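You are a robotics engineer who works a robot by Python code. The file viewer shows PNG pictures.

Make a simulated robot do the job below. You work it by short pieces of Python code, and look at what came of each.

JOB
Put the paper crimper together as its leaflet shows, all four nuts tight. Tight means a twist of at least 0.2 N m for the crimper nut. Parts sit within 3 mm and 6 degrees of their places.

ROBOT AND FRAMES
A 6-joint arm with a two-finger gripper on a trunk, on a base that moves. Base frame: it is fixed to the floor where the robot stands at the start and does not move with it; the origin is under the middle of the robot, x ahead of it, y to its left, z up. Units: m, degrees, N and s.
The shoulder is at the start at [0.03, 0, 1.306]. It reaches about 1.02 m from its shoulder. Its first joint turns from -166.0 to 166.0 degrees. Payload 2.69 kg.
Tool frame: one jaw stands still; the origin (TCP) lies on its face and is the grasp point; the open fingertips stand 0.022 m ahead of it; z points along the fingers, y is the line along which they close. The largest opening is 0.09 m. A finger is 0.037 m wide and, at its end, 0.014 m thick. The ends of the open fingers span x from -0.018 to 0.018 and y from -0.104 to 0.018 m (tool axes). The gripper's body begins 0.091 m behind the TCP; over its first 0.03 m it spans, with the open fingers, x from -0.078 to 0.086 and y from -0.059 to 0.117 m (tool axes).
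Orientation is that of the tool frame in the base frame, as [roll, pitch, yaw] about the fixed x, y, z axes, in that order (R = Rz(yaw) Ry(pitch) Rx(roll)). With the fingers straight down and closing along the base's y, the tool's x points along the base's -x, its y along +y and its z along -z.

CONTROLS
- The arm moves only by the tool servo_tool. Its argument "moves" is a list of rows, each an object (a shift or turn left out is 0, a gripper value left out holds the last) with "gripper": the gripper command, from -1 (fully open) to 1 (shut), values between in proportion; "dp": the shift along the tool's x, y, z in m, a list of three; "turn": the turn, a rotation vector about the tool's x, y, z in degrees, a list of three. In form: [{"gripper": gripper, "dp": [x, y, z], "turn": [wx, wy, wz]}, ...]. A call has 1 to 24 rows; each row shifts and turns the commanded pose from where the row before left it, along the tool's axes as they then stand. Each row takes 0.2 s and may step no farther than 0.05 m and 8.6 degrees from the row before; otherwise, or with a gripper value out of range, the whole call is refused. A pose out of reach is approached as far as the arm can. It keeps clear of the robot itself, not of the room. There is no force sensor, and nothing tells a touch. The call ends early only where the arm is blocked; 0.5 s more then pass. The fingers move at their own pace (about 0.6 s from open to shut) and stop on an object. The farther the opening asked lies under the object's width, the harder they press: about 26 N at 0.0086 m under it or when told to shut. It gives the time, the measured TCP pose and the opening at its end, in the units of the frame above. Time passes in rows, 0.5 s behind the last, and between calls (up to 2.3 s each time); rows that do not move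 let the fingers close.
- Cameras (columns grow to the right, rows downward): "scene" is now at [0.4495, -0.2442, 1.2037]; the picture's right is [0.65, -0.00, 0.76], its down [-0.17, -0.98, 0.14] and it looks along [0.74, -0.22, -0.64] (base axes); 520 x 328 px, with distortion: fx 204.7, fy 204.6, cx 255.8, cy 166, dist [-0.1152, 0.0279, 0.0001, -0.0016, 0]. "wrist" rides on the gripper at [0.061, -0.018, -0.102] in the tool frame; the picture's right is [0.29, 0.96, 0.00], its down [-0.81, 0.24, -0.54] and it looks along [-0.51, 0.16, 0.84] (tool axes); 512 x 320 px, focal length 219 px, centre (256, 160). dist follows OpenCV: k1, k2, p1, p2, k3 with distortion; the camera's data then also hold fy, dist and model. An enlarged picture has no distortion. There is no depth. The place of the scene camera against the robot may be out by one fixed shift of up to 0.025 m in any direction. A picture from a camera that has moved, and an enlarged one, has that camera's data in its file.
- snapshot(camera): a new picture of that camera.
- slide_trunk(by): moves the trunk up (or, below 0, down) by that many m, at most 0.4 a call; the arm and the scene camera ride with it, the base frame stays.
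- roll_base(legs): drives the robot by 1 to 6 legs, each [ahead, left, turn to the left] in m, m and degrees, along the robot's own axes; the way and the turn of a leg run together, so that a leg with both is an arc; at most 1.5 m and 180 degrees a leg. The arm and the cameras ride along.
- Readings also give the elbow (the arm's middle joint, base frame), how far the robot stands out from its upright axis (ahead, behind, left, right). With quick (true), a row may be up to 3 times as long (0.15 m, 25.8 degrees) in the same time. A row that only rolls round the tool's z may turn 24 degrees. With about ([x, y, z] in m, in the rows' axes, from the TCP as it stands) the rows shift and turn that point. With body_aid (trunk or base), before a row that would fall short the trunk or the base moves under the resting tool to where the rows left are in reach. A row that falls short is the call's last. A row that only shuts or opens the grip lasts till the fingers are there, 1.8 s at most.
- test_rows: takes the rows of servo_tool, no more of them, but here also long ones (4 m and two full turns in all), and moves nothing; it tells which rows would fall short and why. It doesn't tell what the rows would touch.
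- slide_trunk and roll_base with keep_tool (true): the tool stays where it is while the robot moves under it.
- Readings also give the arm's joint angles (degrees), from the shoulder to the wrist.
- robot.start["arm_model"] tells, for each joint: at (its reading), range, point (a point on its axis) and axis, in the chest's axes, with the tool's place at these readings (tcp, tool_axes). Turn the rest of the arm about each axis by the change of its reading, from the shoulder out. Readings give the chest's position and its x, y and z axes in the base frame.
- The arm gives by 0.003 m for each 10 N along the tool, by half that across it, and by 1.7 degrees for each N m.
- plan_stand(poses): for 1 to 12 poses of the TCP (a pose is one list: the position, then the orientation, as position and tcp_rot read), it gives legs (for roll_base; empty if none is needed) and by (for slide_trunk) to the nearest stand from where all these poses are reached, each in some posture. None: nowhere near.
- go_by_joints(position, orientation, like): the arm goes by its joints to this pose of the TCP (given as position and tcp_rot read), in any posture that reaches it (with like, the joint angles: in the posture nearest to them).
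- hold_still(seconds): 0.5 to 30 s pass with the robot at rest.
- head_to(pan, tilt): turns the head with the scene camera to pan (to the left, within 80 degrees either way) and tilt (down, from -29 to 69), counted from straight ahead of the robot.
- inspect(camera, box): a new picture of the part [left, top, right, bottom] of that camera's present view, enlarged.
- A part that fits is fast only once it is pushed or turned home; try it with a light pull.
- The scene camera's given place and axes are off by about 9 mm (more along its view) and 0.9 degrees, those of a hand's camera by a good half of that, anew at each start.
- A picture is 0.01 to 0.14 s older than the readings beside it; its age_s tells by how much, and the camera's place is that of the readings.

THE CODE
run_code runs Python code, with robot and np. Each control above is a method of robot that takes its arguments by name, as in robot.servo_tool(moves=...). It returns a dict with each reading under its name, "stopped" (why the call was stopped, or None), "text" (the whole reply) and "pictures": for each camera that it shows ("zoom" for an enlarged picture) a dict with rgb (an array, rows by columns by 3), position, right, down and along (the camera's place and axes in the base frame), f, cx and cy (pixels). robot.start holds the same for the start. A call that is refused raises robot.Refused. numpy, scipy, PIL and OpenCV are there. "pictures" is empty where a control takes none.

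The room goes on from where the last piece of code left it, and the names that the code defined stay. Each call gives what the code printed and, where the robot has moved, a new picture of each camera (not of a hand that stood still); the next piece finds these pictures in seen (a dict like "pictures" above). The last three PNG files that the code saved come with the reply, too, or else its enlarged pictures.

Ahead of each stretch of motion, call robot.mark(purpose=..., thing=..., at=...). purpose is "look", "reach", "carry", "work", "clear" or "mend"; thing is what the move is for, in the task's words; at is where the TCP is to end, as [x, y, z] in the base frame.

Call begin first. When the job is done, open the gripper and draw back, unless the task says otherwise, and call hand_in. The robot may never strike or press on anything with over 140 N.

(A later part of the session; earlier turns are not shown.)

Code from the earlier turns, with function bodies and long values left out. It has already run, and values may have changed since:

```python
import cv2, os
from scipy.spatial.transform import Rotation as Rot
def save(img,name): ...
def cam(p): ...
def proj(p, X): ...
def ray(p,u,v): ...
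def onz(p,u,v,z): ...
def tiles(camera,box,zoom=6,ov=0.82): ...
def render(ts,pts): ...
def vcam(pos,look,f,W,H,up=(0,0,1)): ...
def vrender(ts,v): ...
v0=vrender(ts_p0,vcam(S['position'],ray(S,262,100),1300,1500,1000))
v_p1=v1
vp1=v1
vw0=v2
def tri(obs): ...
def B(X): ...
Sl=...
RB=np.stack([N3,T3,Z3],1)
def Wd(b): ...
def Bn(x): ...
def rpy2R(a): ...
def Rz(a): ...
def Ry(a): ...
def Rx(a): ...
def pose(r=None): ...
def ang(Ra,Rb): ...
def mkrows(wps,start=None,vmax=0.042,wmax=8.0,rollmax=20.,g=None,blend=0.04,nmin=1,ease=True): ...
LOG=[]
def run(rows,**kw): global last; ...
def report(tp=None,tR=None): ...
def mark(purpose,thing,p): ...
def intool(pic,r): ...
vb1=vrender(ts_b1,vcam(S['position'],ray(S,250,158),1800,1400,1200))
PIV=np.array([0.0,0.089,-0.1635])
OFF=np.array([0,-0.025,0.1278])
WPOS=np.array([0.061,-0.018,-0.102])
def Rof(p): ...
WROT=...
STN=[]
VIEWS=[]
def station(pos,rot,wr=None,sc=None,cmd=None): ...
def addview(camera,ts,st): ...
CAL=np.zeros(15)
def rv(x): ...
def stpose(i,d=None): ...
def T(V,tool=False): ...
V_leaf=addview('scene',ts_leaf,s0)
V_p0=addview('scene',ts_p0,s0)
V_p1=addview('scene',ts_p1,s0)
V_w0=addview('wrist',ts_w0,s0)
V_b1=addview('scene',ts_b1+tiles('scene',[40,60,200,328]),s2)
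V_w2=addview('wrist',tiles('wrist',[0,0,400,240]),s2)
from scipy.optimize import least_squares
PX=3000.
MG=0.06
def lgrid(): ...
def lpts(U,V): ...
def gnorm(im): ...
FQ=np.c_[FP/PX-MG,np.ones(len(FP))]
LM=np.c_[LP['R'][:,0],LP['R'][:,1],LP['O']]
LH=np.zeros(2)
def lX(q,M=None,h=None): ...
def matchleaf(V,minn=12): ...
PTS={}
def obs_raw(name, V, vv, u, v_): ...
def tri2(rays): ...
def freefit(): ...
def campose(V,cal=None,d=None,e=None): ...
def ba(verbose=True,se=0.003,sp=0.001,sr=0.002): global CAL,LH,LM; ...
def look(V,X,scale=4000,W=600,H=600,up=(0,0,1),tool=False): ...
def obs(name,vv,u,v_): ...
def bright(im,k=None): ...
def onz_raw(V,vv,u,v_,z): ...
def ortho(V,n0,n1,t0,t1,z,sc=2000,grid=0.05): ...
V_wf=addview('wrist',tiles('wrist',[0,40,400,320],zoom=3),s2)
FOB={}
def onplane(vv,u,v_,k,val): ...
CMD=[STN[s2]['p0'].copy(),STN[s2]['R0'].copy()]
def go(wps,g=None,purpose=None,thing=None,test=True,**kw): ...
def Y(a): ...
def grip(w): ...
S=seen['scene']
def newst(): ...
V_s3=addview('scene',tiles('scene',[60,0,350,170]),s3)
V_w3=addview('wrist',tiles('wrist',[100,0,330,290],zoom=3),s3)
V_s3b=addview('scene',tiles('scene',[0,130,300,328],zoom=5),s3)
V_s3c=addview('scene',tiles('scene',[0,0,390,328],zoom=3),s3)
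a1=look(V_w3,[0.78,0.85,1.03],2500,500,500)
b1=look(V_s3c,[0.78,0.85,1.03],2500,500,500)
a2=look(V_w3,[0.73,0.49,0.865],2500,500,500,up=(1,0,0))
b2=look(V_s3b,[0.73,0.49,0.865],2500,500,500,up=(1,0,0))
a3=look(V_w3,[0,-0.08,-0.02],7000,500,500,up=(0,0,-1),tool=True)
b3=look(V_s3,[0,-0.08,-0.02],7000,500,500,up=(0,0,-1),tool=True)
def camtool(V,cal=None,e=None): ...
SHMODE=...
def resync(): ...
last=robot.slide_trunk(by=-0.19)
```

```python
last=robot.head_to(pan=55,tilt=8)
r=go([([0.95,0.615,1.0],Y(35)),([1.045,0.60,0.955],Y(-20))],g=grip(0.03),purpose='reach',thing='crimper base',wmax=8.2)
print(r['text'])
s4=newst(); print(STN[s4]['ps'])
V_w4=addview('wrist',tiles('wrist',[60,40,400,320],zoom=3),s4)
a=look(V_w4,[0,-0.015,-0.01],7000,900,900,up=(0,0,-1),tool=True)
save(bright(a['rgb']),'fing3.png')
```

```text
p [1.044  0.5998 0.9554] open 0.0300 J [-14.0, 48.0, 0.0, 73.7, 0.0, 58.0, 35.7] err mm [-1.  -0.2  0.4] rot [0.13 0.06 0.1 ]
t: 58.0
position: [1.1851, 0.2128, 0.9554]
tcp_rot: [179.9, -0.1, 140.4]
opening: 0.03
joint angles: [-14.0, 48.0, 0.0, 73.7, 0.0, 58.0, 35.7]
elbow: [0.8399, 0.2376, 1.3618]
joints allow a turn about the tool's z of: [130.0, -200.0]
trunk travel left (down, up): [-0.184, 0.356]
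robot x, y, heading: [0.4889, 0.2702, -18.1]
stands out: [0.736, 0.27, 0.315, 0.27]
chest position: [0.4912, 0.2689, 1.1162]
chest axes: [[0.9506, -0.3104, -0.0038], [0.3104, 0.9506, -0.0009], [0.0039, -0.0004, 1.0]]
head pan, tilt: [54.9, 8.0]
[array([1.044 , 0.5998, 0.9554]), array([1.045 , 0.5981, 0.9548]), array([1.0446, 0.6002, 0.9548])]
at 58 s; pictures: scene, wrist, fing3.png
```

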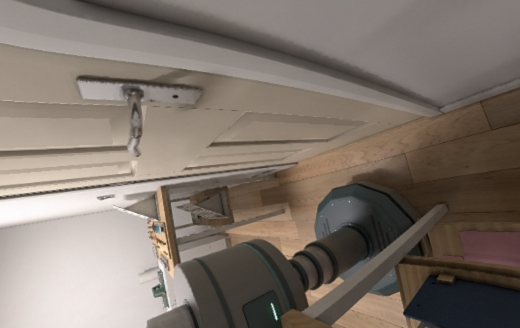

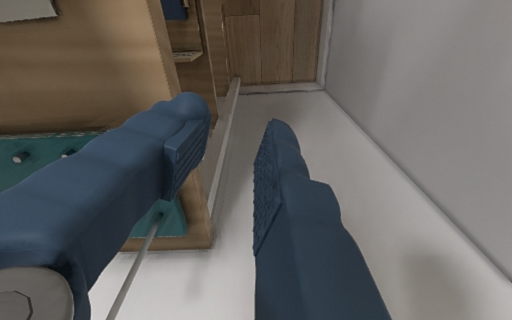

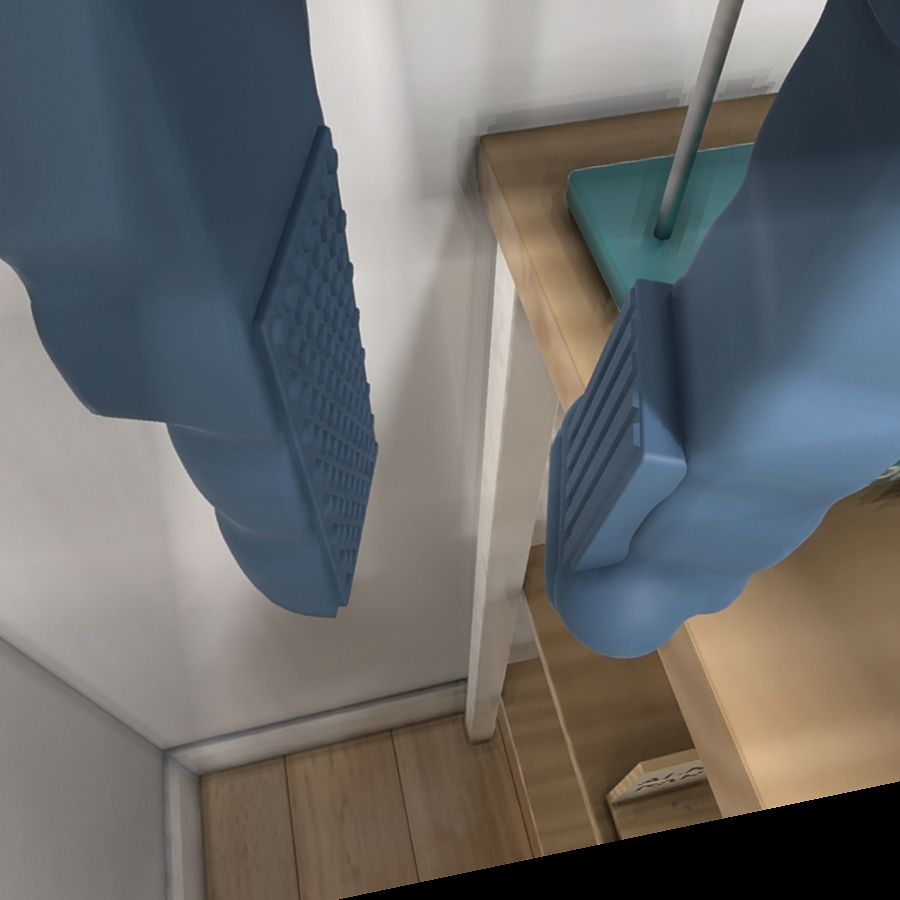

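```python
for n,uv,x in [('pf',(636,283),-0.0133),('pn',(645,457),0.0133),('dn',(570,570),0.0133),('ball',(625,657),0.012)]: print(n,onplane(a,*uv,0,x))
for n,uv in [('fix pf',(327,127)),('fix pn',(262,323)),('fix dn',(343,604)),('fix df',(377,445))]: print(n,onplane(a,*uv,1,0.0))
for n in ['pad3pf','pad3pn','pad3dn','pad2pn']:
    ob=PTS[n]; rs=[(camtool(V)[0],camtool(V)[1]@d) for V,d in ob]; print(n,tri2(rs))
def onzv(vv,u,v_,z,k=2):
    c,R=campose(vv['V']); d=R@(vv['Rc'].T@ray(vv,u,v_)); return c+d*(z-c[k])/d[k]
print('rodBL',onzv(a,663,231,0.880),'corner',onzv(a,570,172,0.880),'bench',onzv(a,482,137,0.865))
```

```text
pf [-0.0133 -0.0372 -0.0321]
pn [ 0.0133 -0.0374 -0.0327]
dn [ 0.0133 -0.0334 -0.0026]
ball [ 0.012  -0.0481  0.0346]
fix pf [-0.0138  0.     -0.051 ]
fix pn [ 0.0152  0.     -0.0513]
fix dn [0.0164 0.     0.0116]
fix df [-0.0153  0.      0.0142]
pad3pf [-0.0128 -0.0678 -0.035 ]
pad3pn [ 0.0136 -0.0678 -0.0355]
pad3dn [ 0.0141 -0.0798 -0.0094]
pad2pn [ 0.0106 -0.078  -0.0342]
rodBL [1.1619 0.4808 0.88  ] corner [1.1991 0.5012 0.88  ] bench [1.2473 0.5205 0.865 ]
at 58 s; pictures: none, as the robot has not moved
```

```python
WZ=0.007
def shiftz(dz):
    global CAL,LM
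    CAL=CAL.copy(); CAL[2]+=dz; CAL[8]-=dz; LM=LM.copy(); LM[2]-=dz*np.r_[LH,1]
shiftz(WZ-CAL[2])
PRIOR=np.zeros(15); PRIOR[2]=WZ
SIG=np.r_[0.005,0.005,0.001,[0.009]*3,[0.015]*3,[0.009]*3,[0.016]*3]
def ba(verbose=True,se=0.0012,sp=0.001,sr=0.001):
    global CAL,LM,LH
    VS=[V for V in VIEWS if V.get('leaf') is not None or any(V is o[0] for ob in PTS.values() for o in ob)]
    SS=sorted({V['st'] for V in VS}); si={s_:i for i,s_ in enumerate(SS)}
    ns=len(SS); nv=len(VS)
    def unpack(x): return x[:15],x[15:24].reshape(3,3),x[24:26],x[26:26+6*ns].reshape(ns,6),x[26+6*ns:].reshape(nv,2)
    def res(x,det=False):
        cal,M,h,ds,es=unpack(x); out=[(cal-PRIOR)/SIG,es.ravel()/se]; rep=[]
        out.append((ds/np.r_[[sp]*3,[sr]*3]).ravel())
        cp={id(V):campose(V,cal,ds[si[V['st']]],e) for V,e in zip(VS,es)}
        for V in VS:
            if V.get('leaf') is None: continue
            ids,d=V['leaf']; c,R=cp[id(V)]
            e=(lX(FQ[ids],M,h)-c)@R; e/=np.linalg.norm(e,axis=1)[:,None]
            w=min(1,np.sqrt(40/len(ids)))
            out.append(((e-d)/0.0004*w).ravel()); rep.append((V['cam'],V['st'],len(ids),round(float(np.sqrt(((e-d)**2).sum(1).mean())*1000),2)))
        for n,ob in PTS.items():
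            if len(ob)<2: continue
            rs=[(cp[id(V)][0],cp[id(V)][1]@d) for V,d in ob]; X=tri2(rs)
            e=np.array([(X-c)/np.linalg.norm(X-c)-d for c,d in rs]); out.append((e/0.001).ravel()); rep.append((n,X,np.round(np.linalg.norm(e,axis=1)*1000,1)))
        return rep if det else np.concatenate(out)
    x0=np.r_[CAL,LM.ravel(),LH,np.concatenate([STN[i]['d'] for i in SS]),np.concatenate([V.get('e',np.zeros(2)) for V in VS])]
    sol=least_squares(res,x0,x_scale=0.001,loss='soft_l1',f_scale=2.0,max_nfev=25)
    CAL,LM,LH,ds,es=unpack(sol.x)
    for i,d in zip(SS,ds): STN[i]['d']=d
    for V,e in zip(VS,es): V['e']=e
    if verbose:
        sd=np.sqrt(np.diag(np.linalg.inv(sol.jac.T@sol.jac)))
        print('cost',sol.cost); print('CAL',np.round(CAL*1000,1)); print('sd ',np.round(sd[:15]*1000,1)); print(SS,np.round(ds*1000,1)); print(np.round(es*1000,1).tolist())
        if verbose>1:
            for r_ in res(sol.x,True): print(r_)
Rg=Y(-20); rodFR=np.array([1.101,0.324,0.935])
pre=rodFR+Rg@np.array([0.04,0.013,0])
r=go([([1.042,0.40,0.94],Rg),(pre,Rg)],purpose='reach',thing='crimper base',vmax=0.035,blend=0.02)
s5=newst(); print(STN[s5]['ps'])
V_w5=addview('wrist',tiles('wrist',[60,40,400,320],zoom=3),s5)
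def draw(vv,segs,col=(255,255,0),im=None):
    im=bright(vv['rgb']).copy() if im is None else im
    for sg in segs:
        uv,z=proj(vv,np.array(sg,float))
        if len(sg)==1: cv2.drawMarker(im,tuple(np.round(uv[0]).astype(int)),col,0,9,1)
        else: cv2.polylines(im,[np.round(uv*16).astype(np.int32)],False,col,1,cv2.LINE_AA,4)
    return im
a=look(V_w5,[1.09,0.335,0.93],6000,900,900)
save(draw(a,[[[1.101,0.324,0.873],[1.101,0.324,0.992]],[[1.1594,0.3236,0.873],[1.1594,0.3236,0.992]]]),'pre.png')
```

```text
p [1.0676 0.3485 0.935 ] open 0.0300 J [7.6, 49.7, 0.0, 73.6, 0.2, 56.4, 14.0] err mm [-0.2 -1.4  0. ] rot [ 0.13  0.06 -0.  ]
[array([1.0676, 0.3485, 0.935 ]), array([1.0682, 0.3464, 0.9345]), array([1.0681, 0.3497, 0.9347])]
at 61 s; pictures: scene, wrist, pre.png
```

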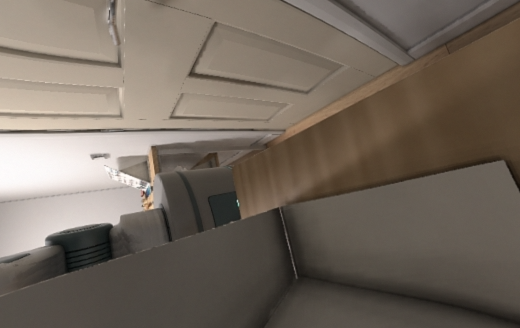

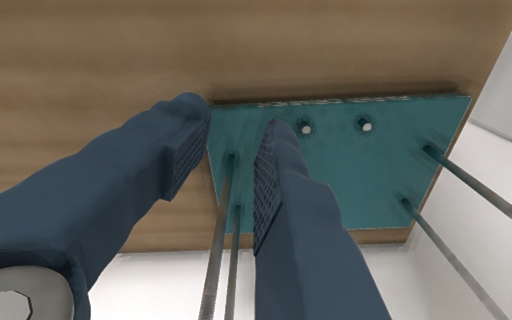

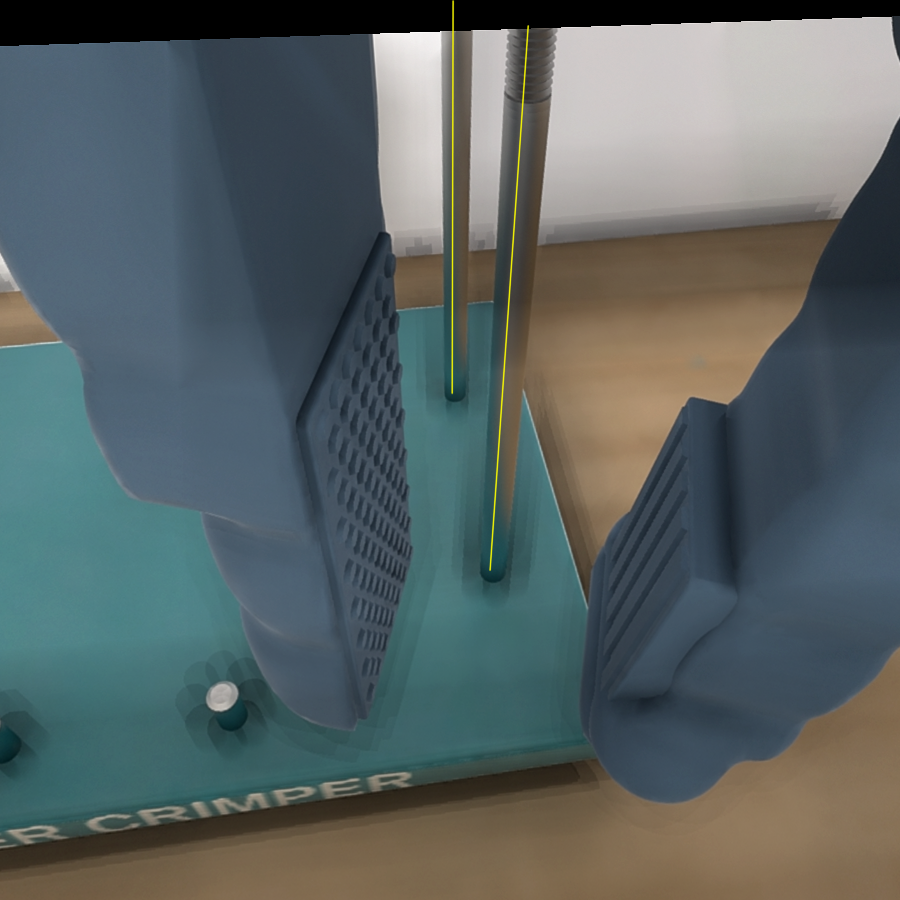

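```python
rodFR=np.array([1.1008,0.3233,0.935])
gp=rodFR+Rg@np.array([0.0,0.0035,0])
r=go([(rodFR+Rg@np.array([0.012,0.011,0]),Rg),(gp,Rg)],purpose='reach',thing='crimper base',vmax=0.018,blend=0.008)
def setg(g,n=1):
    r=run([{'gripper':float(g)}]+[{} for _ in range(n-1)]); report(CMD[0],CMD[1]); return r
setg(1.0)
V_g0=addview('wrist',tiles('wrist',[150,60,490,260],zoom=3),newst())
r=go([(gp+[0,0,0.015],Rg)],purpose='carry',thing='crimper base',vmax=0.004)
V_g1=addview('wrist',tiles('wrist',[150,60,490,260],zoom=3),newst())
a=look(V_g0,[0,0.05,0.06],3500,900,700,up=(-1,0,0),tool=True); b=look(V_g1,[0,0.05,0.06],3500,900,700,up=(-1,0,0),tool=True)
save(np.hstack([bright(a['rgb']),bright(b['rgb'])]),'lift.png')
```

```text
p [1.1019 0.327  0.9359] open 0.0300 J [9.1, 55.1, 0.0, 62.7, 0.0, 61.9, 12.6] err mm [-0.1  0.4  0.9] rot [0.03 0.09 0.1 ]
p [1.1024 0.3267 0.9359] open 0.0057 J [9.0, 55.3, 0.0, 62.4, 0.0, 62.1, 12.5] err mm [0.4 0.1 0.9] rot [-0.09  0.03  0.  ]
p [1.1007 0.3242 0.9425] open 0.0053 J [9.0, 54.5, 0.0, 62.6, -0.5, 62.9, 12.8] err mm [-1.3 -2.4 -7.5] rot [-0.4   0.36  0.  ]
at 64 s; pictures: scene, wrist, lift.png
```

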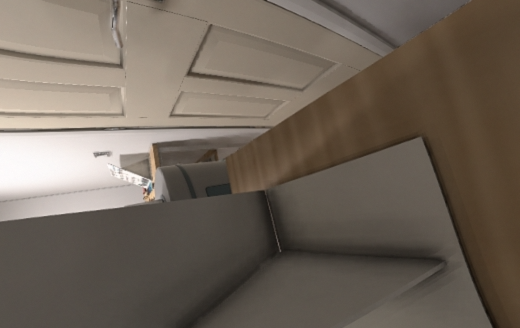

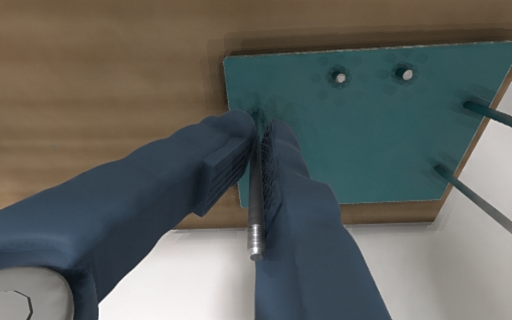

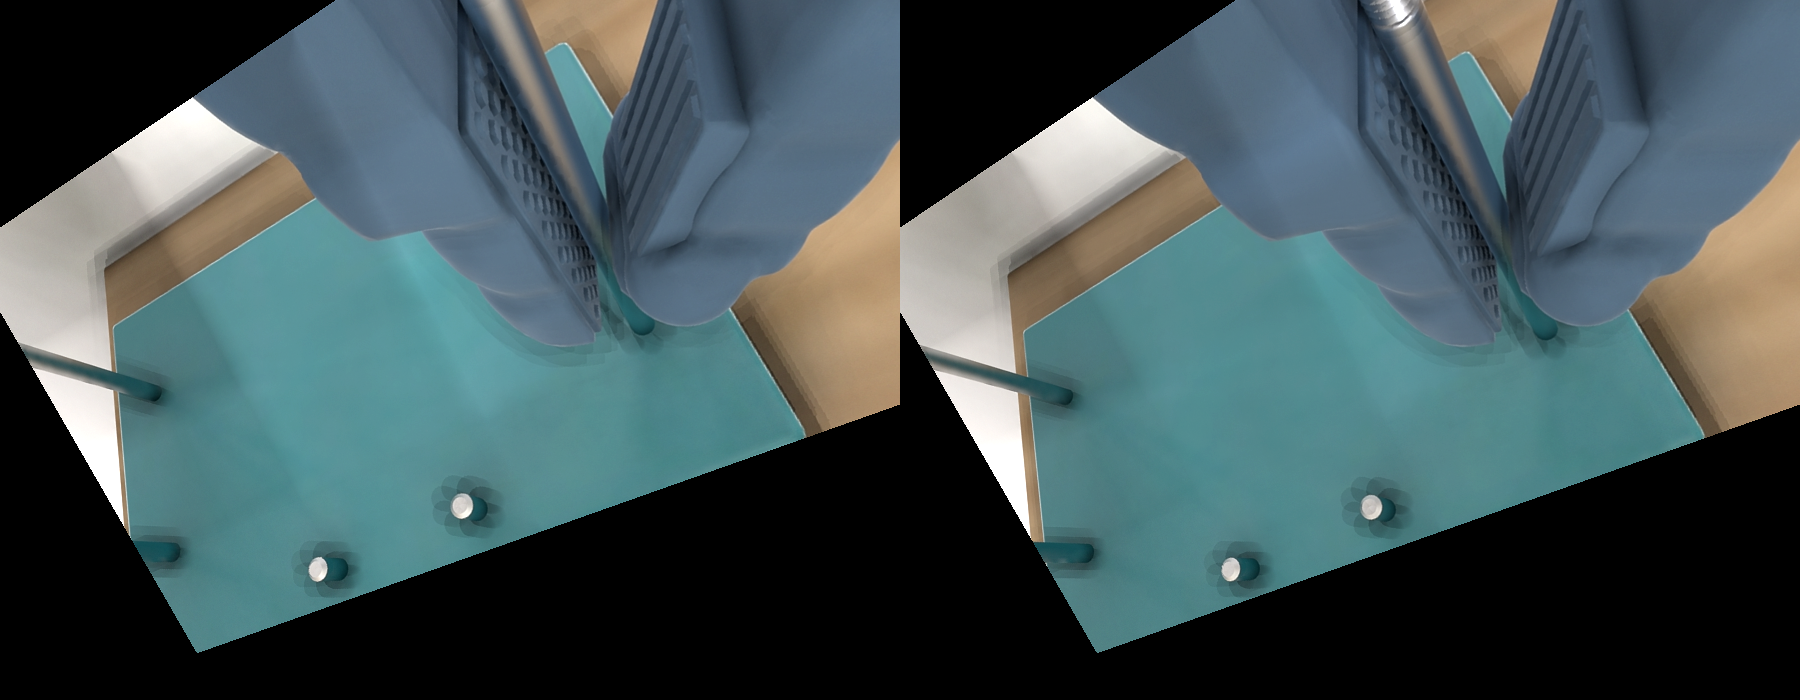

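```python
V_g1['ts']+=tiles('wrist',[200,30,512,130],zoom=4)
save(np.hstack([ortho(V,1.04,1.26,0.27,0.55,0.873,sc=3200,grid=0.02) for V in (V_g0,V_g1)]),'lift2.png')
```

```text
at 64 s; pictures: lift2.png
```

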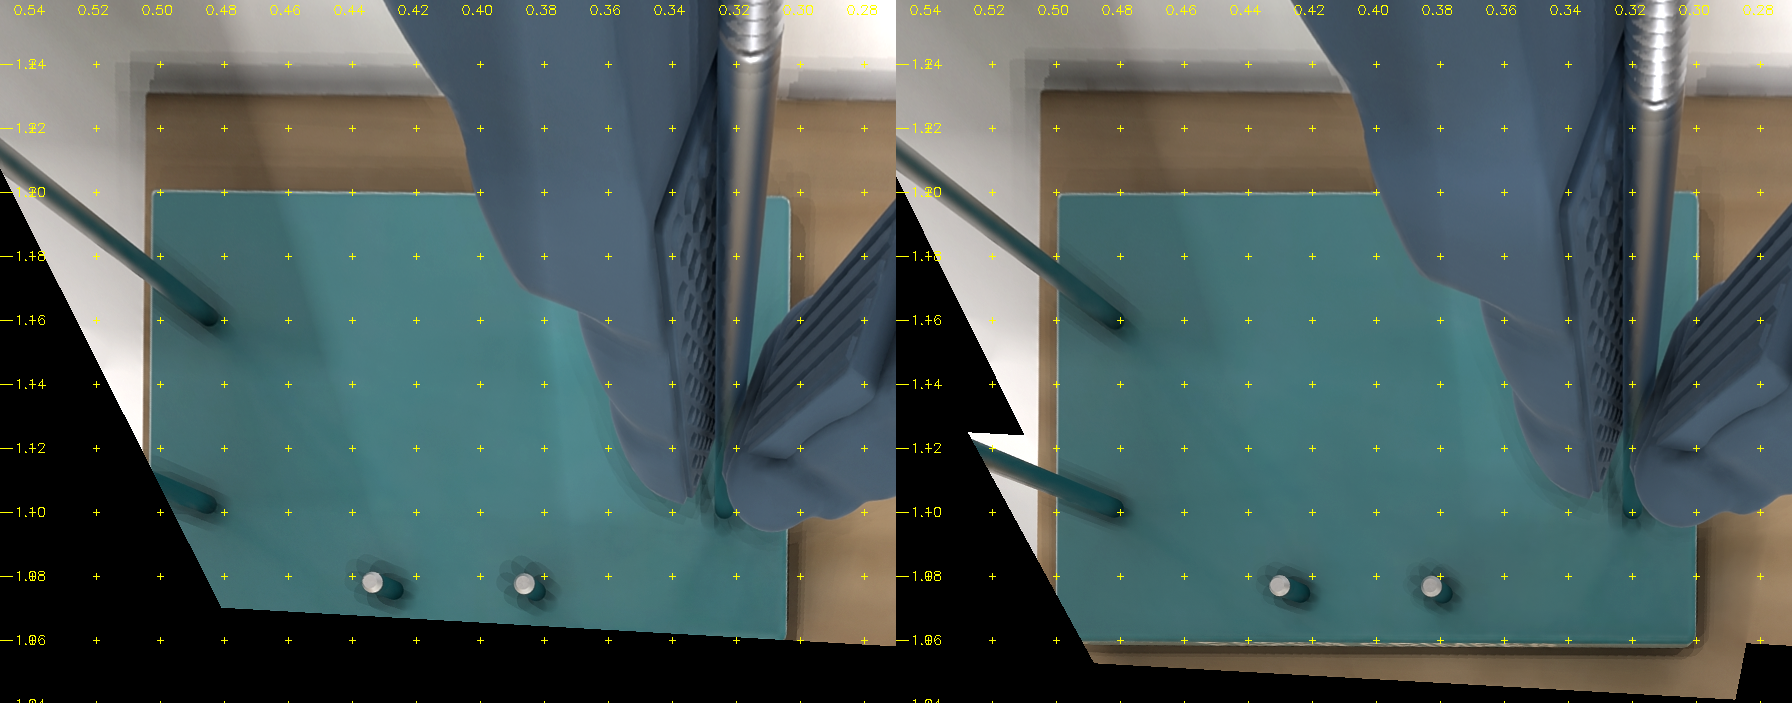

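```python
AM=robot.start['arm_model']; JI=[0,1,3,4,5,6]
def fk(q,pts=False):
    Tm=np.eye(4); P=[]; Ax=[]
    for j in JI:
        ax=np.array(AM['axis'][j]); ax/=np.linalg.norm(ax); pt=np.array(AM['point'][j])
        P.append(Tm[:3,:3]@pt+Tm[:3,3]); Ax.append(Tm[:3,:3]@ax)
        R=rv(ax*np.radians(q[j]-AM['at'][j])); Tj=np.eye(4); Tj[:3,:3]=R; Tj[:3,3]=pt-R@pt; Tm=Tm@Tj
    p=Tm[:3,:3]@np.array(AM['tcp'])+Tm[:3,3]; R=Tm[:3,:3]@np.array(AM['tool_axes']).T
    return (p,R,np.array(P),np.array(Ax)) if pts else (p,R)
def fkB(q,r=None,pts=False):
    r=r or last; C=RB.T@np.array(r['chest axes']).T; c=Bn(r['chest position'])
    o=fk(q,True)
    return (c+C@o[0],C@o[1],c+o[2]@C.T,o[3]@C.T) if pts else (c+C@o[0],C@o[1])
for L in LOG[-3:]:
    p,R,P,Ax=fkB(L['joint angles'],L,True); print(L['t'],p,Bn(L['position']),L['chest position'],L['chest axes'][2],L['trunk travel left (down, up)'])
print(P)
J=np.vstack([np.cross(Ax,p-P).T,Ax.T])
dx=np.r_[np.array([-1.5,-2.6,-8.4])/1000,np.radians([-0.37,0.30,0])]
print('joint give deg',np.degrees(np.linalg.solve(J,dx)), 'torque per 10 N down',J.T@np.array([0,0,-10,0,0,0]))
p0_,R0_,P0,Ax0=fk(AM['at'],True); J0=np.vstack([np.cross(Ax0,p0_-P0).T,Ax0.T]); print('start',J0.T@np.array([0,0,-10,0,0,0]))
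print(last['text'])
```

```text
62.0 [1.0979 0.3287 0.9385] [1.1019 0.327  0.9359] [0.4898, 0.2682, 1.1169] [0.0037, -0.0011, 1.0] [-0.184, 0.356]
62.8 [1.0985 0.3297 0.9379] [1.1024 0.3267 0.9359] [0.4899, 0.2683, 1.1169] [0.0038, -0.001, 1.0] [-0.184, 0.356]
64.2 [1.0992 0.3278 0.9457] [1.1007 0.3242 0.9425] [0.493, 0.2669, 1.1177] [0.0054, -0.0024, 1.0] [-0.184, 0.356]
[[0.4008 0.4203 0.9451]
 [0.4014 0.4205 1.1182]
 [0.7524 0.3753 1.3203]
 [0.876  0.3592 1.3006]
 [1.1003 0.3299 1.1837]
 [1.1    0.3293 1.1137]]
joint give deg [ 0.0872  0.5334  0.3039 -0.4582 -0.5865  0.1271] torque per 10 N down [-0.0119  7.0387  3.5     0.0195 -0.0081  0.    ]
start [ 0.0015  4.5769  2.4511 -0.0007  0.0099 -0.    ]
t: 64.2
position: [1.1456, -0.0658, 0.9425]
tcp_rot: [-179.5, -0.2, 140.3]
opening: 0.0053
joint angles: [9.0, 54.5, 0.0, 62.6, -0.5, 62.9, 12.8]
elbow: [0.8306, 0.1016, 1.3176]
joints allow a turn about the tool's z of: [160.0, -180.0]
trunk travel left (down, up): [-0.184, 0.356]
robot x, y, heading: [0.4889, 0.2701, -18.1]
stands out: [0.785, 0.27, 0.27, 0.27]
chest position: [0.493, 0.2669, 1.1177]
chest axes: [[0.9505, -0.3106, -0.0059], [0.3106, 0.9505, 0.0006], [0.0054, -0.0024, 1.0]]
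head pan, tilt: [54.9, 8.0]
at 64 s; pictures: none, as the robot has not moved
```

```python
ZB=0.857
save(np.hstack([ortho(V_w0,0.64,1.26,-0.16,0.12,ZB+0.002,sc=1800),ortho(V_leaf,0.64,1.26,-0.06,0.12,ZB+0.002,sc=1800),ortho(V_s3b,0.64,1.26,0.38,0.56,ZB+0.002,sc=1800),ortho(V_p0,0.64,1.26,-0.66,-0.42,ZB,sc=1800)]),'foot.png')
for n,px in [('TL',(170,139)),('TR',(1421,134)),('BR',(1428,1021)),('BL',(172,1032))]:
    print(n,lX(np.array([px[0]/PX-MG,px[1]/PX-MG,1])))
for n in ['benchFL','leafBL','corner','speck2','rodFR','plateBR']:
    print(n,tri2([(campose(V)[0],campose(V)[1]@d) for V,d in PTS[n]]))
```

```text
TL [0.929  0.4569 1.1233]
TR [0.9446 0.0374 1.1228]
BR [0.7947 0.0315 0.8632]
BL [0.7793 0.4513 0.8639]
benchFL [0.6713 0.5272 0.8574]
leafBL [0.7789 0.4514 0.8652]
corner [ 1.0525 -0.0452  0.861 ]
speck2 [1.2394 0.338  0.8575]
rodFR [1.1013 0.324  0.9929]
plateBR [1.1979 0.3036 0.8732]
at 64 s; pictures: foot.png
```

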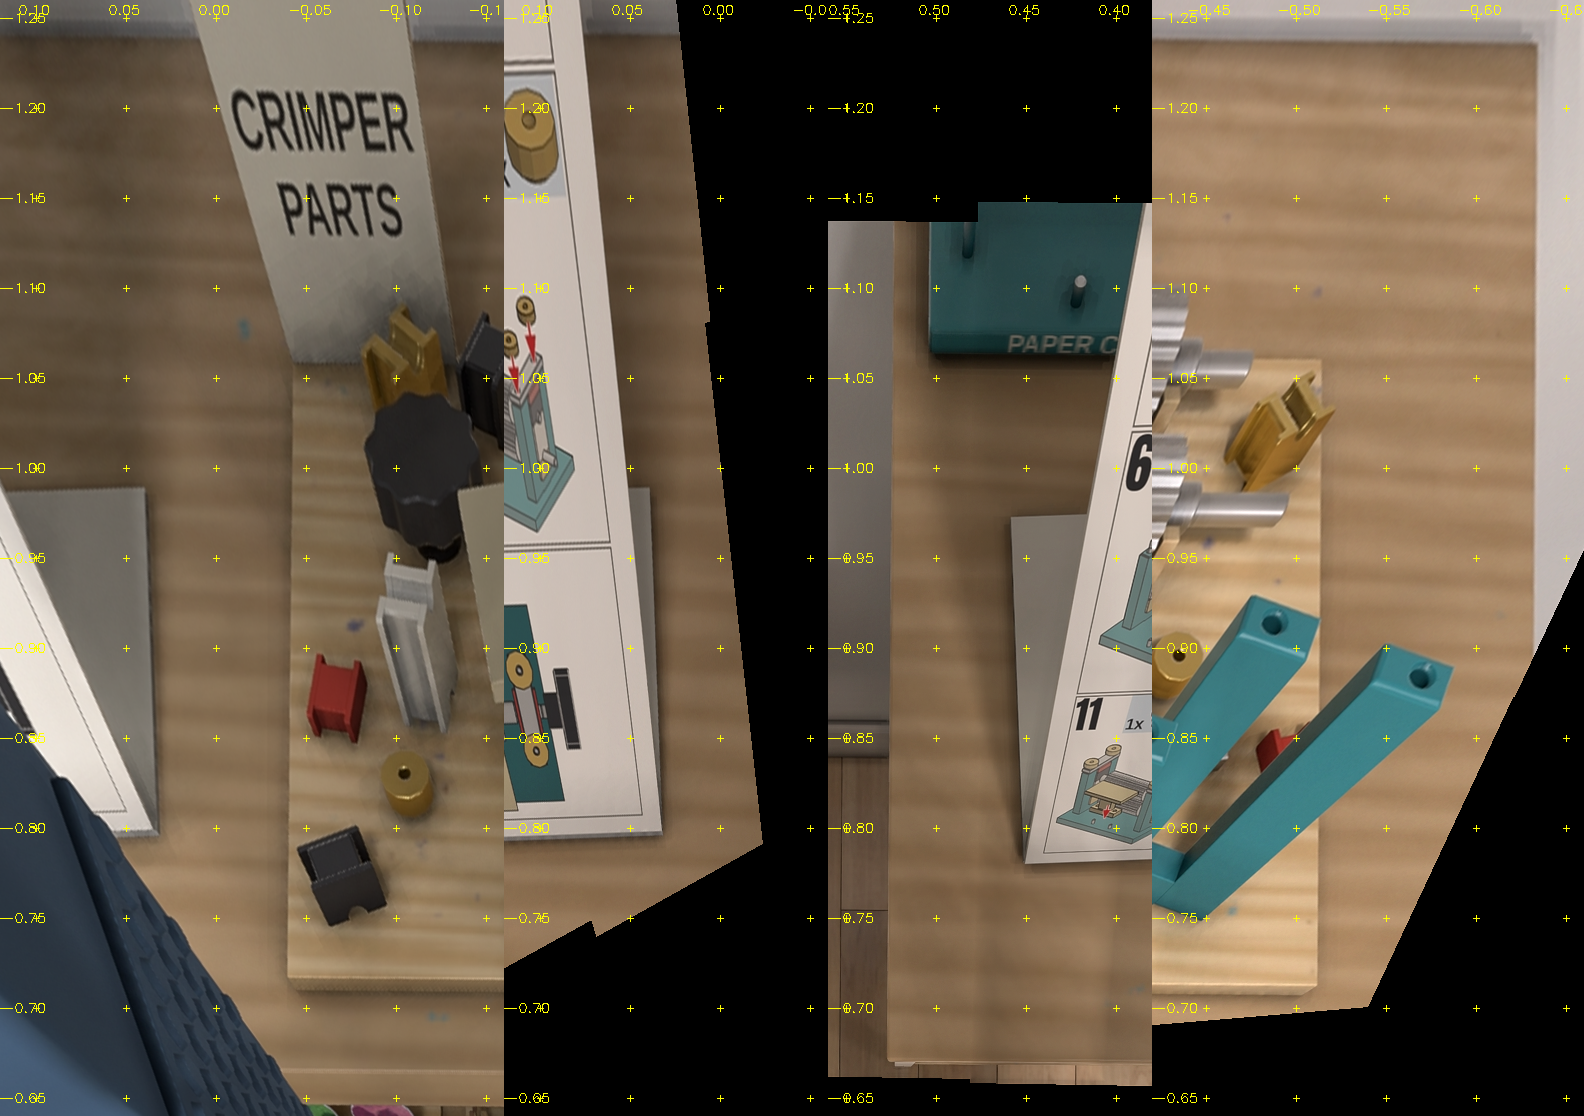

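```python
r=go([([1.10,0.29,0.9445],Rg),([1.088,0.165,0.9445],Rg)],purpose='carry',thing='crimper base',vmax=0.018,blend=0.02)
print(r['chest axes'])
def snap(camera,box=None,zoom=3,st=None):
    box=box or ([0,0,520,328] if camera=='scene' else [0,0,512,320])
    return addview(camera,tiles(camera,box,zoom=zoom),newst() if st is None else st)
V=snap('wrist',[150,0,512,260])
save(ortho(V,0.96,1.26,0.08,0.42,0.873,sc=3000,grid=0.02),'drag1.png')
```

```text
p [1.0891 0.1686 0.9444] open 0.0054 J [21.6, 59.2, 0.0, 52.9, 0.1, 67.6, -0.1] err mm [ 1.1  3.6 -0.1] rot [ 0. -0.  0.]
[[0.9506, -0.3105, -0.0049], [0.3105, 0.9506, -0.0002], [0.0047, -0.0013, 1.0]]
at 67 s; pictures: scene, wrist, drag1.png
```

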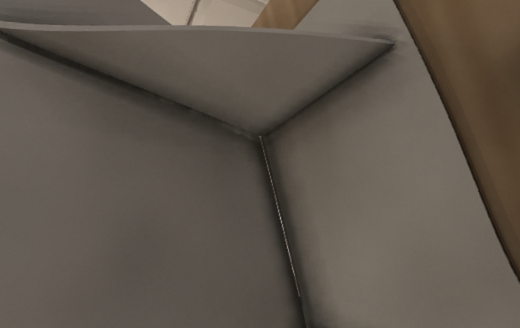

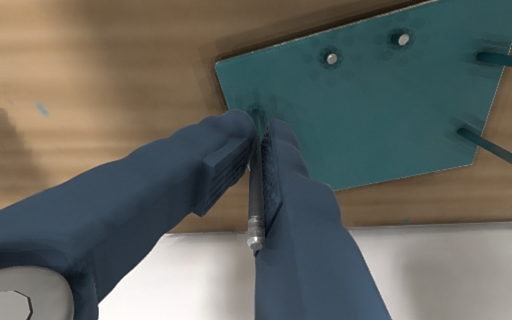

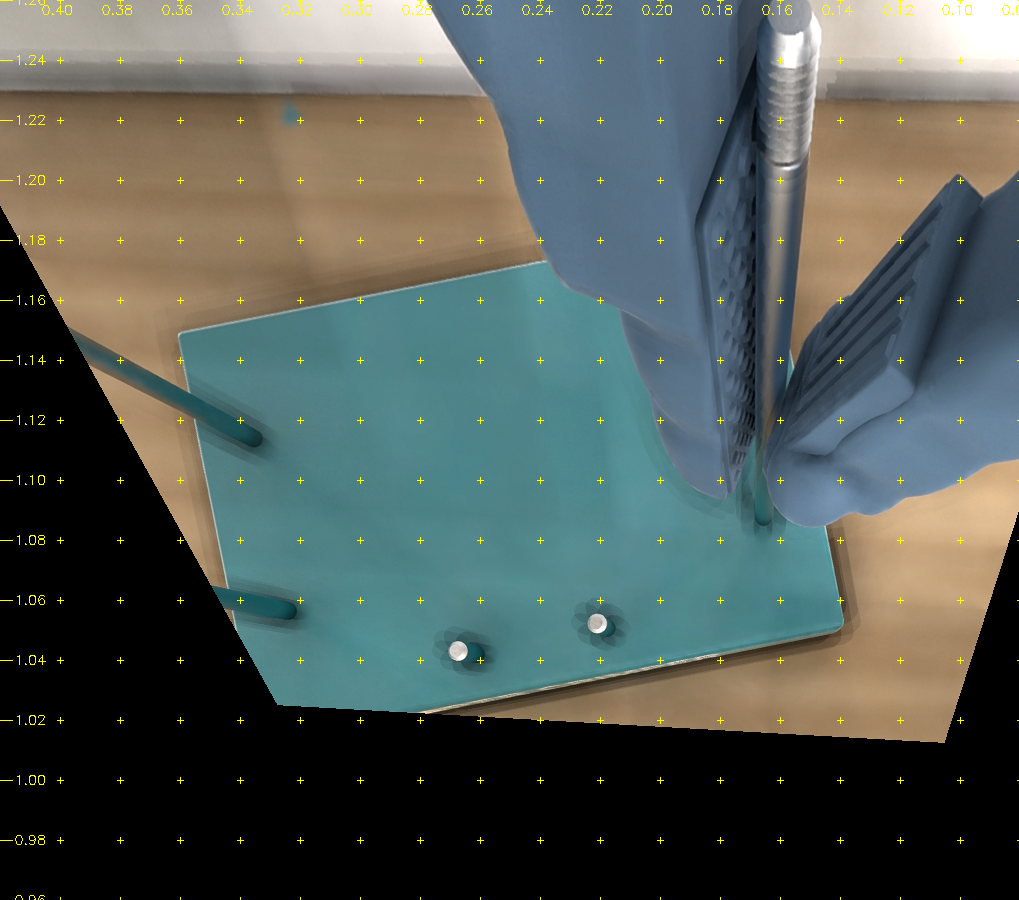

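```python
mark('carry','crimper base',[1.097,0.008,0.9445])
last=robot.roll_base(legs=[[-0.016,-0.46,0]],keep_tool=True); print(last['stopped'],Bn([*last['robot x, y, heading'][:2],0]),last['robot x, y, heading']); report()
CMD[0],CMD[1]=resync(); print(CMD)
```

```text
None [ 0.3637 -0.0445  0.    ] [0.3274, -0.1645, -18.3]
p [1.089  0.164  0.9445] open 0.0054 J [-15.1, 57.1, 0.0, 57.2, -0.2, 65.6, 36.8]
[array([1.088 , 0.1632, 0.9439]), array([[-0.9396,  0.3423, -0.0005],
       [ 0.3423,  0.9396, -0.0032],
       [-0.0007, -0.0032, -1.    ]])]
at 77 s; pictures: scene, wrist
```

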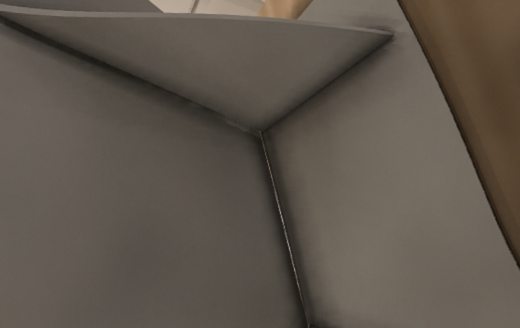

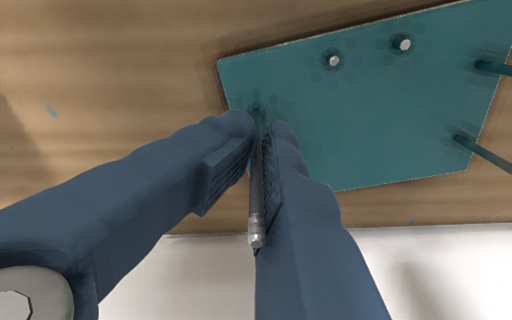

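```python
def triraw(*items):
    rs=[]
    for V,vv,u,v_ in items:
        c,R=campose(V); rs.append((c,R@(Rof(V['ts'][0]).T@ray(vv,u,v_))))
    X=tri2(rs); return X,[round(float(np.linalg.norm(np.cross(X-c,d)))*1000,1) for c,d in rs]
print(triraw((V_p0,v0,174,97),(V_p1,vp1,150,196),(V_w0,vw0,793,214)), triraw((V_p0,v0,394,74),(V_p1,vp1,345,148),(V_w0,vw0,895,224)))
r=go([([1.094,0.13,0.9445],Rg),([1.094,0.012,0.9445],Rg)],purpose='carry',thing='crimper base',vmax=0.018,blend=0.02)
V=snap('wrist',[0,0,512,260])
save(ortho(V,0.96,1.26,-0.12,0.26,0.873,sc=3000,grid=0.02),'drag2.png')
```

```text
(array([ 1.0543, -0.045 ,  0.9614]), [0.1, 0.0, 0.1]) (array([ 1.0493, -0.1356,  0.9635]), [0.3, 0.1, 0.3])
p [1.0949 0.0176 0.9441] open 0.0052 J [-3.4, 53.3, 0.0, 64.8, 0.1, 61.6, 25.0] err mm [ 0.9  5.6 -0.4] rot [ 0.  -0.  -0.1]
at 79 s; pictures: scene, wrist, drag2.png
```

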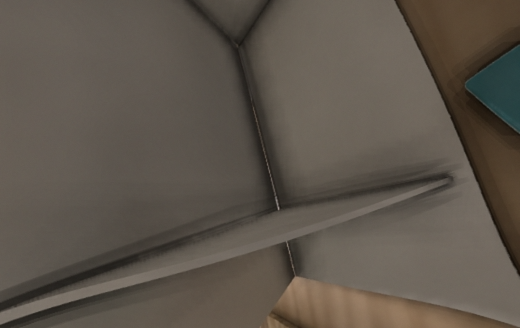

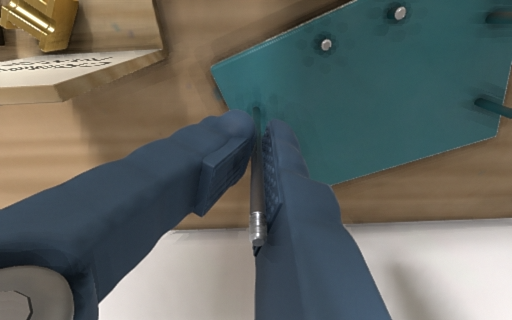

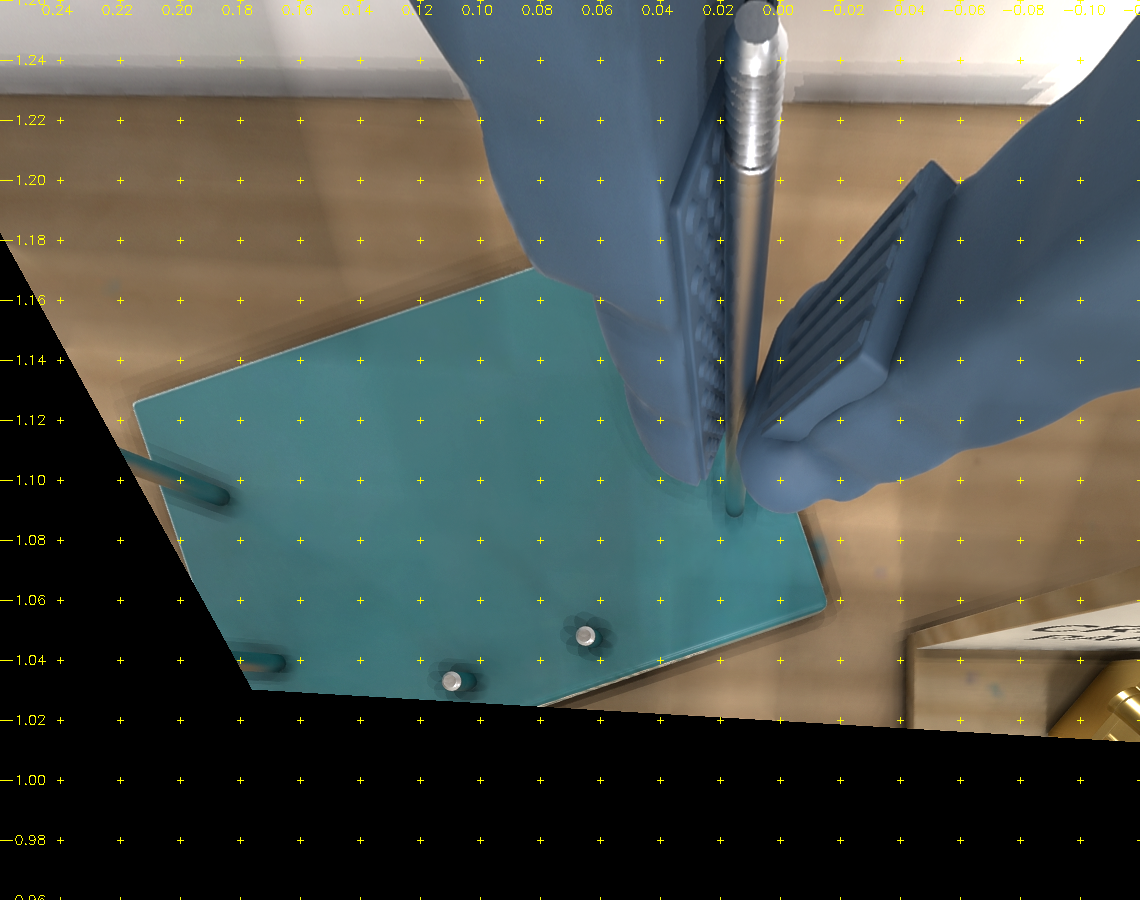

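```python
a=look(V_w4,[0,-0.015,-0.01],7000,900,900,up=(0,0,-1),tool=True)
for uv in [(335,616),(280,603),(218,520),(167,425),(95,410),(35,330),(5,262)]: print('fix',onplane(a,*uv,0,0.017))
for uv in [(565,615),(625,657),(685,620),(745,585),(825,520),(895,460)]: print('mov',onplane(a,*uv,0,0.017))
def ik(p,R,q0):
    q=np.array(q0,float)
    for it in range(30):
        pp,RR,P,Ax=fkB(q,None,True)
        e=np.r_[p-pp,Rot.from_matrix(R@RR.T).as_rotvec()]
        if np.abs(e).max()<1e-5: break
        J=np.vstack([np.cross(Ax,pp-P).T,Ax.T])
        dq=J.T@np.linalg.solve(J@J.T+1e-6*np.eye(6),e); dq*=min(1,0.3/np.abs(dq).max())
        q[JI]+=np.degrees(dq)
    return q,P,np.abs(e).max()
def boxpts(x,y,z,st=0.012):
    g=[np.linspace(a_,b_,max(2,int(np.ceil((b_-a_)/st))+1)) for a_,b_ in (x,y,z)]
    P=np.array(np.meshgrid(*g,indexing='ij')); m=np.zeros(P.shape[1:],bool); m[[0,-1]]=1; m[:,[0,-1]]=1; m[:,:,[0,-1]]=1
    return P[:,m].T
def headpos(pan,tilt):
    Rh=Ry(pan)@Rx(tilt)@np.diag([-1.,-1,1]); return PIV+Rh@OFF,Rh
def gripper_pts(w):
    parts={}
    parts['fix']=np.vstack([boxpts((-.018,.018),(0,.014),(0.0,.022),.006),boxpts((-.018,.018),(0,.02),(-.025,0),.008),boxpts((-.02,.02),(0,.032),(-.055,-.025)),boxpts((-.022,.022),(0,.04),(-.091,-.055))])
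    piv=np.array([-0.055,-0.084]); Lf=0.106
    tip=np.array([-w-0.007,piv[1]+np.sqrt(Lf**2-(w+0.007-0.055)**2)-0.005]); d=(tip-piv)/np.linalg.norm(tip-piv); nn=np.array([d[1],-d[0]])
    mv=[]
    for s_ in np.linspace(0,1,14):
        c=piv+(tip-piv)*s_; rad=0.02*(1-s_)+0.007*s_
        for o in ([nn*rad,-nn*rad]+([d*rad,(d+nn)*rad*.707,(d-nn)*rad*.707] if s_==1 else [])):
            for x in np.linspace(-.018,.018,5): mv.append([x,*(c+o)])
    parts['mov']=np.array(mv)
    parts['body']=boxpts((-.078,.086),(-.059,.117),(-.165,-.091),.015)
    return parts
ENV={}
def addbox(name,c,half,R=np.eye(3)): ENV[name]=(np.array(c,float),np.array(half,float),R)
def addaabb(name,lo,hi): addbox(name,(np.array(lo)+hi)/2,(np.array(hi)-lo)/2)
def sdf(b,P):
    q=np.abs((P-b[0])@b[2])-b[1]; return np.linalg.norm(np.maximum(q,0),axis=1)+np.minimum(q.max(1),0)
addaabb('bench',[0.671,-0.635,0.8],[1.245,0.527,ZB]); addaabb('wall',[1.25,-2,0],[1.4,2,3]); addaabb('shelf',[0.99,-0.66,1.335],[1.25,0.53,1.365]); addaabb('shelf2',[0.99,-0.66,1.63],[1.25,0.53,1.68])
addaabb('sign',[1.047,-0.137,ZB],[1.06,-0.044,0.964]); addaabb('board',[0.71,-0.51,ZB],[1.057,-0.04,0.867])
LU_=np.array([0.9446-0.929,0.0374-0.4569,0]); LU_/=np.linalg.norm(LU_); LUP=np.array([0.9446-0.7947,0.0374-0.0315,1.1228-0.8632]); LUP/=np.linalg.norm(LUP); LN=np.cross(LU_,LUP)
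def setleaf(d):
    addbox('leaflet',np.array([0.862,0.2443,0.9933])+d-0.003*LN,[0.21,0.15,0.003],np.stack([LU_,LUP,LN],1))
    addbox('leaffoot',np.array([0.884,0.245,0.86])+d,[0.21,0.098,0.003],np.stack([LU_,np.cross([0,0,1],LU_),[0,0,1]],1))
setleaf(np.zeros(3)); print(LN)
def setbase(c,yaw):
    global BC,BR_
    BC=np.array([c[0],c[1],ZB]); BR_=Rz(yaw)
    addbox('plate',BC+[0,0,0.008],[0.069,0.1,0.008],BR_)
    for i,(a_,b_) in enumerate([(-1,-1),(1,-1),(-1,1),(1,1)]): addbox('rod%d'%i,BC+BR_@[0.029*a_,0.08*b_,0.075],[0.003,0.003,0.06],BR_)
setbase((1.091,0.100),18.7)
addaabb('frames',[0.72,-0.47,ZB],[0.80,-0.255,0.978]); addaabb('parts',[0.72,-0.5,ZB],[1.047,-0.045,0.93])
def check(path,w=0.03,head=None,skip=(),extra=None,show=0.03):
    head=head or last['head pan, tilt']; G=gripper_pts(w)
    if extra is not None: G['held']=extra
    hp=headpos(*head)[0]; q=last['joint angles']; best={}; Q=[]
    for k,(p,R) in enumerate(path):
        q,P,err=ik(p,R,q); Q.append(q)
        if err>1e-3: print('ik fail at',k)
        S_={n:(p+g@R.T,0) for n,g in G.items()}
        S_['head']=(p+np.array([hp,0.5*(hp+PIV)])@R.T,0.028)
        S_['wrist']=(p+np.array([[0,0,-z] for z in (0.17,0.2,0.238)])@R.T,0.058)
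        S_['fore']=(np.linspace(P[2],P[4],12),0.055); S_['upper']=(np.linspace(P[1],P[2],10),0.065)
        for n,(pts,rad) in S_.items():
            for e,b in ENV.items():
                if e in skip: continue
                d=sdf(b,pts).min()-rad
                if d<best.get((n,e),(9,))[0]: best[(n,e)]=(d,k)
    Q=np.array(Q); print('J range',np.round(Q.min(0)[JI]),np.round(Q.max(0)[JI]))
    print([(k,round(v_[0]*1000),v_[1]) for k,v_ in sorted(best.items(),key=lambda x:x[1][0]) if v_[0]<show])
print(headpos(25,58)[0],headpos(-49.4,12.8)[0])
be=np.radians(48); zt=-LU_*np.cos(be)-LUP*np.sin(be); Rl=np.stack([np.cross(LN,zt),LN,zt],1)
gl=np.array([0.9446,0.0374,1.1228])-LUP*0.055-LU_*0.012+LN*0.001
print(gl,Rl)
prel=gl-zt*0.045+LN*0.009
wps=[(CMD[0]+Rg@[0.035,0.006,-0.005],Rg),([1.05,0.015,1.005],Rg),([1.02,-0.09,1.025],Y(10)),([0.97,-0.06,1.07],Rot.from_rotvec(0.7*Rot.from_matrix(Rl@Y(10).T).as_rotvec()).as_matrix()@Y(10)),(prel,Rl)]
rows,path=mkrows(wps,start=CMD,blend=0.025); print(len(rows)); check(path,0.02)
check([(gl+[0,d,0],Rl) for d in np.linspace(0,0.19,6)],0.005,skip=['leaflet'])
```

```text
fix [0.017  0.0014 0.0141]
fix [0.017  0.0097 0.0111]
fix [ 0.017   0.0128 -0.0142]
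fix [ 0.017   0.0129 -0.0342]
fix [ 0.017   0.0201 -0.0357]
fix [ 0.017   0.021  -0.0473]
fix [ 0.017   0.0197 -0.0553]
mov [ 0.017  -0.0335  0.0044]
mov [ 0.017  -0.0449  0.0185]
mov [ 0.017  -0.0499  0.0019]
mov [ 0.017  -0.0541 -0.0107]
mov [ 0.017  -0.0569 -0.0276]
mov [ 0.017  -0.0585 -0.0392]
[-0.8652 -0.0322  0.5003]
[ 0.0376 -0.0061 -0.0829] [-0.0988  0.0851 -0.0788]
[0.9158 0.0483 1.0757] [[-0.3065 -0.8652 -0.3964]
 [-0.7551 -0.0322  0.654 ]
 [-0.5787  0.5003 -0.6434]]
18
J range [ -4.  36.  70.   0.  59. -97.] [15. 50. 83. 36. 97. 25.]
[(('head', 'leaflet'), -25, 4), (('fore', 'shelf'), -4, 9), (('body', 'leaflet'), -1, 5), (('fix', 'rod0'), 0, 0), (('fix', 'leaflet'), 1, 16), (('wrist', 'shelf'), 4, 9), (('mov', 'leaflet'), 4, 17), (('mov', 'rod0'), 14, 0), (('mov', 'sign'), 19, 0), (('head', 'rod2'), 26, 0)]
J range [-10.  38.  84.  38.  82. -98.] [  8.  40.  87.  47.  91. -87.]
[(('fore', 'shelf'), 28, 2)]
at 79 s; pictures: none, as the robot has not moved
```

```python
def slerp(Ra,Rb,f): return Rot.from_rotvec(f*Rot.from_matrix(Rb@Ra.T).as_rotvec()).as_matrix()@Ra
wps=[(CMD[0]+Rg@[0.035,0.006,-0.005],Rg),([1.06,0.01,1.0],Rg),([1.01,-0.10,1.005],Rg),([0.92,-0.11,1.035],slerp(Rg,Rl,0.4)),([0.91,-0.05,1.09],slerp(Rg,Rl,0.85)),(prel,Rl)]
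rows,path=mkrows(wps,start=CMD,blend=0.025); print(len(rows)); check(path,0.02,head=(0,12),show=0.04)
```

```text
20
J range [ -4.  29.  70.   0.  55. -97.] [19. 50. 99. 36. 97. 25.]
[(('fix', 'rod0'), 0, 0), (('fore', 'shelf'), 1, 19), (('mov', 'leaflet'), 4, 19), (('body', 'leaflet'), 9, 5), (('fix', 'leaflet'), 10, 19), (('mov', 'rod0'), 14, 0), (('wrist', 'shelf'), 15, 19), (('fix', 'sign'), 16, 3), (('mov', 'sign'), 17, 2), (('head', 'rod0'), 25, 3), (('fix', 'rod1'), 37, 0), (('mov', 'parts'), 38, 0)]
at 79 s; pictures: none, as the robot has not moved
```

```python
be=np.radians(38); zt=-LU_*np.cos(be)-LUP*np.sin(be); Rl=np.stack([np.cross(LN,zt),LN,zt],1)
gl=np.array([0.9446,0.0374,1.1228])-LUP*0.09-LU_*0.012+LN*0.0005
prel=gl-zt*0.045+LN*0.010; print(gl,prel)
wps=[(CMD[0]+Rg@[0.033,0.006,-0.005],Rg),([1.075,0.005,1.005],Rg),([1.025,-0.11,1.005],Rg),([0.92,-0.11,1.025],slerp(Rg,Rl,0.4)),([0.895,-0.05,1.06],slerp(Rg,Rl,0.85)),(prel,Rl)]
rows,path=mkrows(wps,start=CMD,blend=0.02); print(len(rows)); check(path,0.022,head=(0,12),show=0.04)
check([(gl+[0,d,0],Rl) for d in np.linspace(0,0.19,6)],0.005,skip=['leaflet'],head=(0,12),show=0.05)
```

```text
[0.8987 0.0476 1.0451] [0.9052 0.0124 1.0741]
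20
J range [  -4.   29.   70.    0.   54. -105.] [ 22.  50. 102.  43.  93.  25.]
[(('fix', 'rod0'), -2, 1), (('fore', 'shelf'), 5, 2), (('mov', 'leaflet'), 6, 19), (('fix', 'leaflet'), 10, 19), (('mov', 'rod0'), 15, 0), (('mov', 'sign'), 18, 0), (('fix', 'sign'), 19, 3), (('head', 'rod0'), 23, 3), (('body', 'leaflet'), 24, 6), (('wrist', 'shelf'), 31, 6), (('mov', 'parts'), 36, 0), (('fix', 'rod1'), 37, 0)]
J range [  -7.   39.   94.   45.   78. -106.] [ 11.  40.  95.  57.  88. -98.]
[]
at 79 s; pictures: none, as the robot has not moved
```

```python
def rawray(V,pic,u,v_):
    c,R=campose(V); return c,R@(Rof(pic).T@ray(pic,u,v_))
# front lower edge as a line along t: intersect in the n-z plane
rs=[rawray(V_p1,V_p1['ts'][0]|dict(f=204.7,fy=204.6,cx=255.8,cy=166.,dist=S['dist']),333.5,150),rawray(V_leaf,Sl,399,135),rawray(V_s3,S,100,272),rawray(V_s3,S,100,262)]
c,R=campose(V_p1); rs.append((c,R@(Rof(V_p1['ts'][0]).T@ray(v_p1,400,585))))
for c,d in rs: print(c,d,'z at n=1.0',c[2]+d[2]/d[0]*(1.0-c[0]),'slope',d[2]/d[0])
print(rawray(V_s3,S,230,327),rawray(V_s3,S,0,192),rawray(V_s3,S,0,215))
```

```text
[ 0.5318 -0.0987  1.2556] [0.9813 0.0445 0.1874] z at n=1.0 1.345018798092707 slope 0.1909922128425783
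[ 0.4682 -0.014   1.2208] [0.7094 0.6875 0.1549] z at n=1.0 1.3369412054171241 slope 0.218329256943945
[0.7572 0.488  1.2988] [ 0.7967 -0.5828  0.16  ] z at n=1.0 1.3475812813941253 slope 0.20086049116173033
[0.7572 0.488  1.2988] [ 0.7879 -0.6017  0.1307] z at n=1.0 1.3390752681933111 slope 0.16582771383946832
[ 0.5318 -0.0987  1.2556] [0.9729 0.1522 0.1739] z at n=1.0 1.3392773834335674 slope 0.17872925773533052
(array([0.7572, 0.488 , 1.2988]), array([ 0.9862, -0.0732,  0.1485])) (array([0.7572, 0.488 , 1.2988]), array([ 0.5099, -0.8581,  0.0595])) (array([0.7572, 0.488 , 1.2988]), array([ 0.5458, -0.8299,  0.1157]))
at 79 s; pictures: none, as the robot has not moved
```

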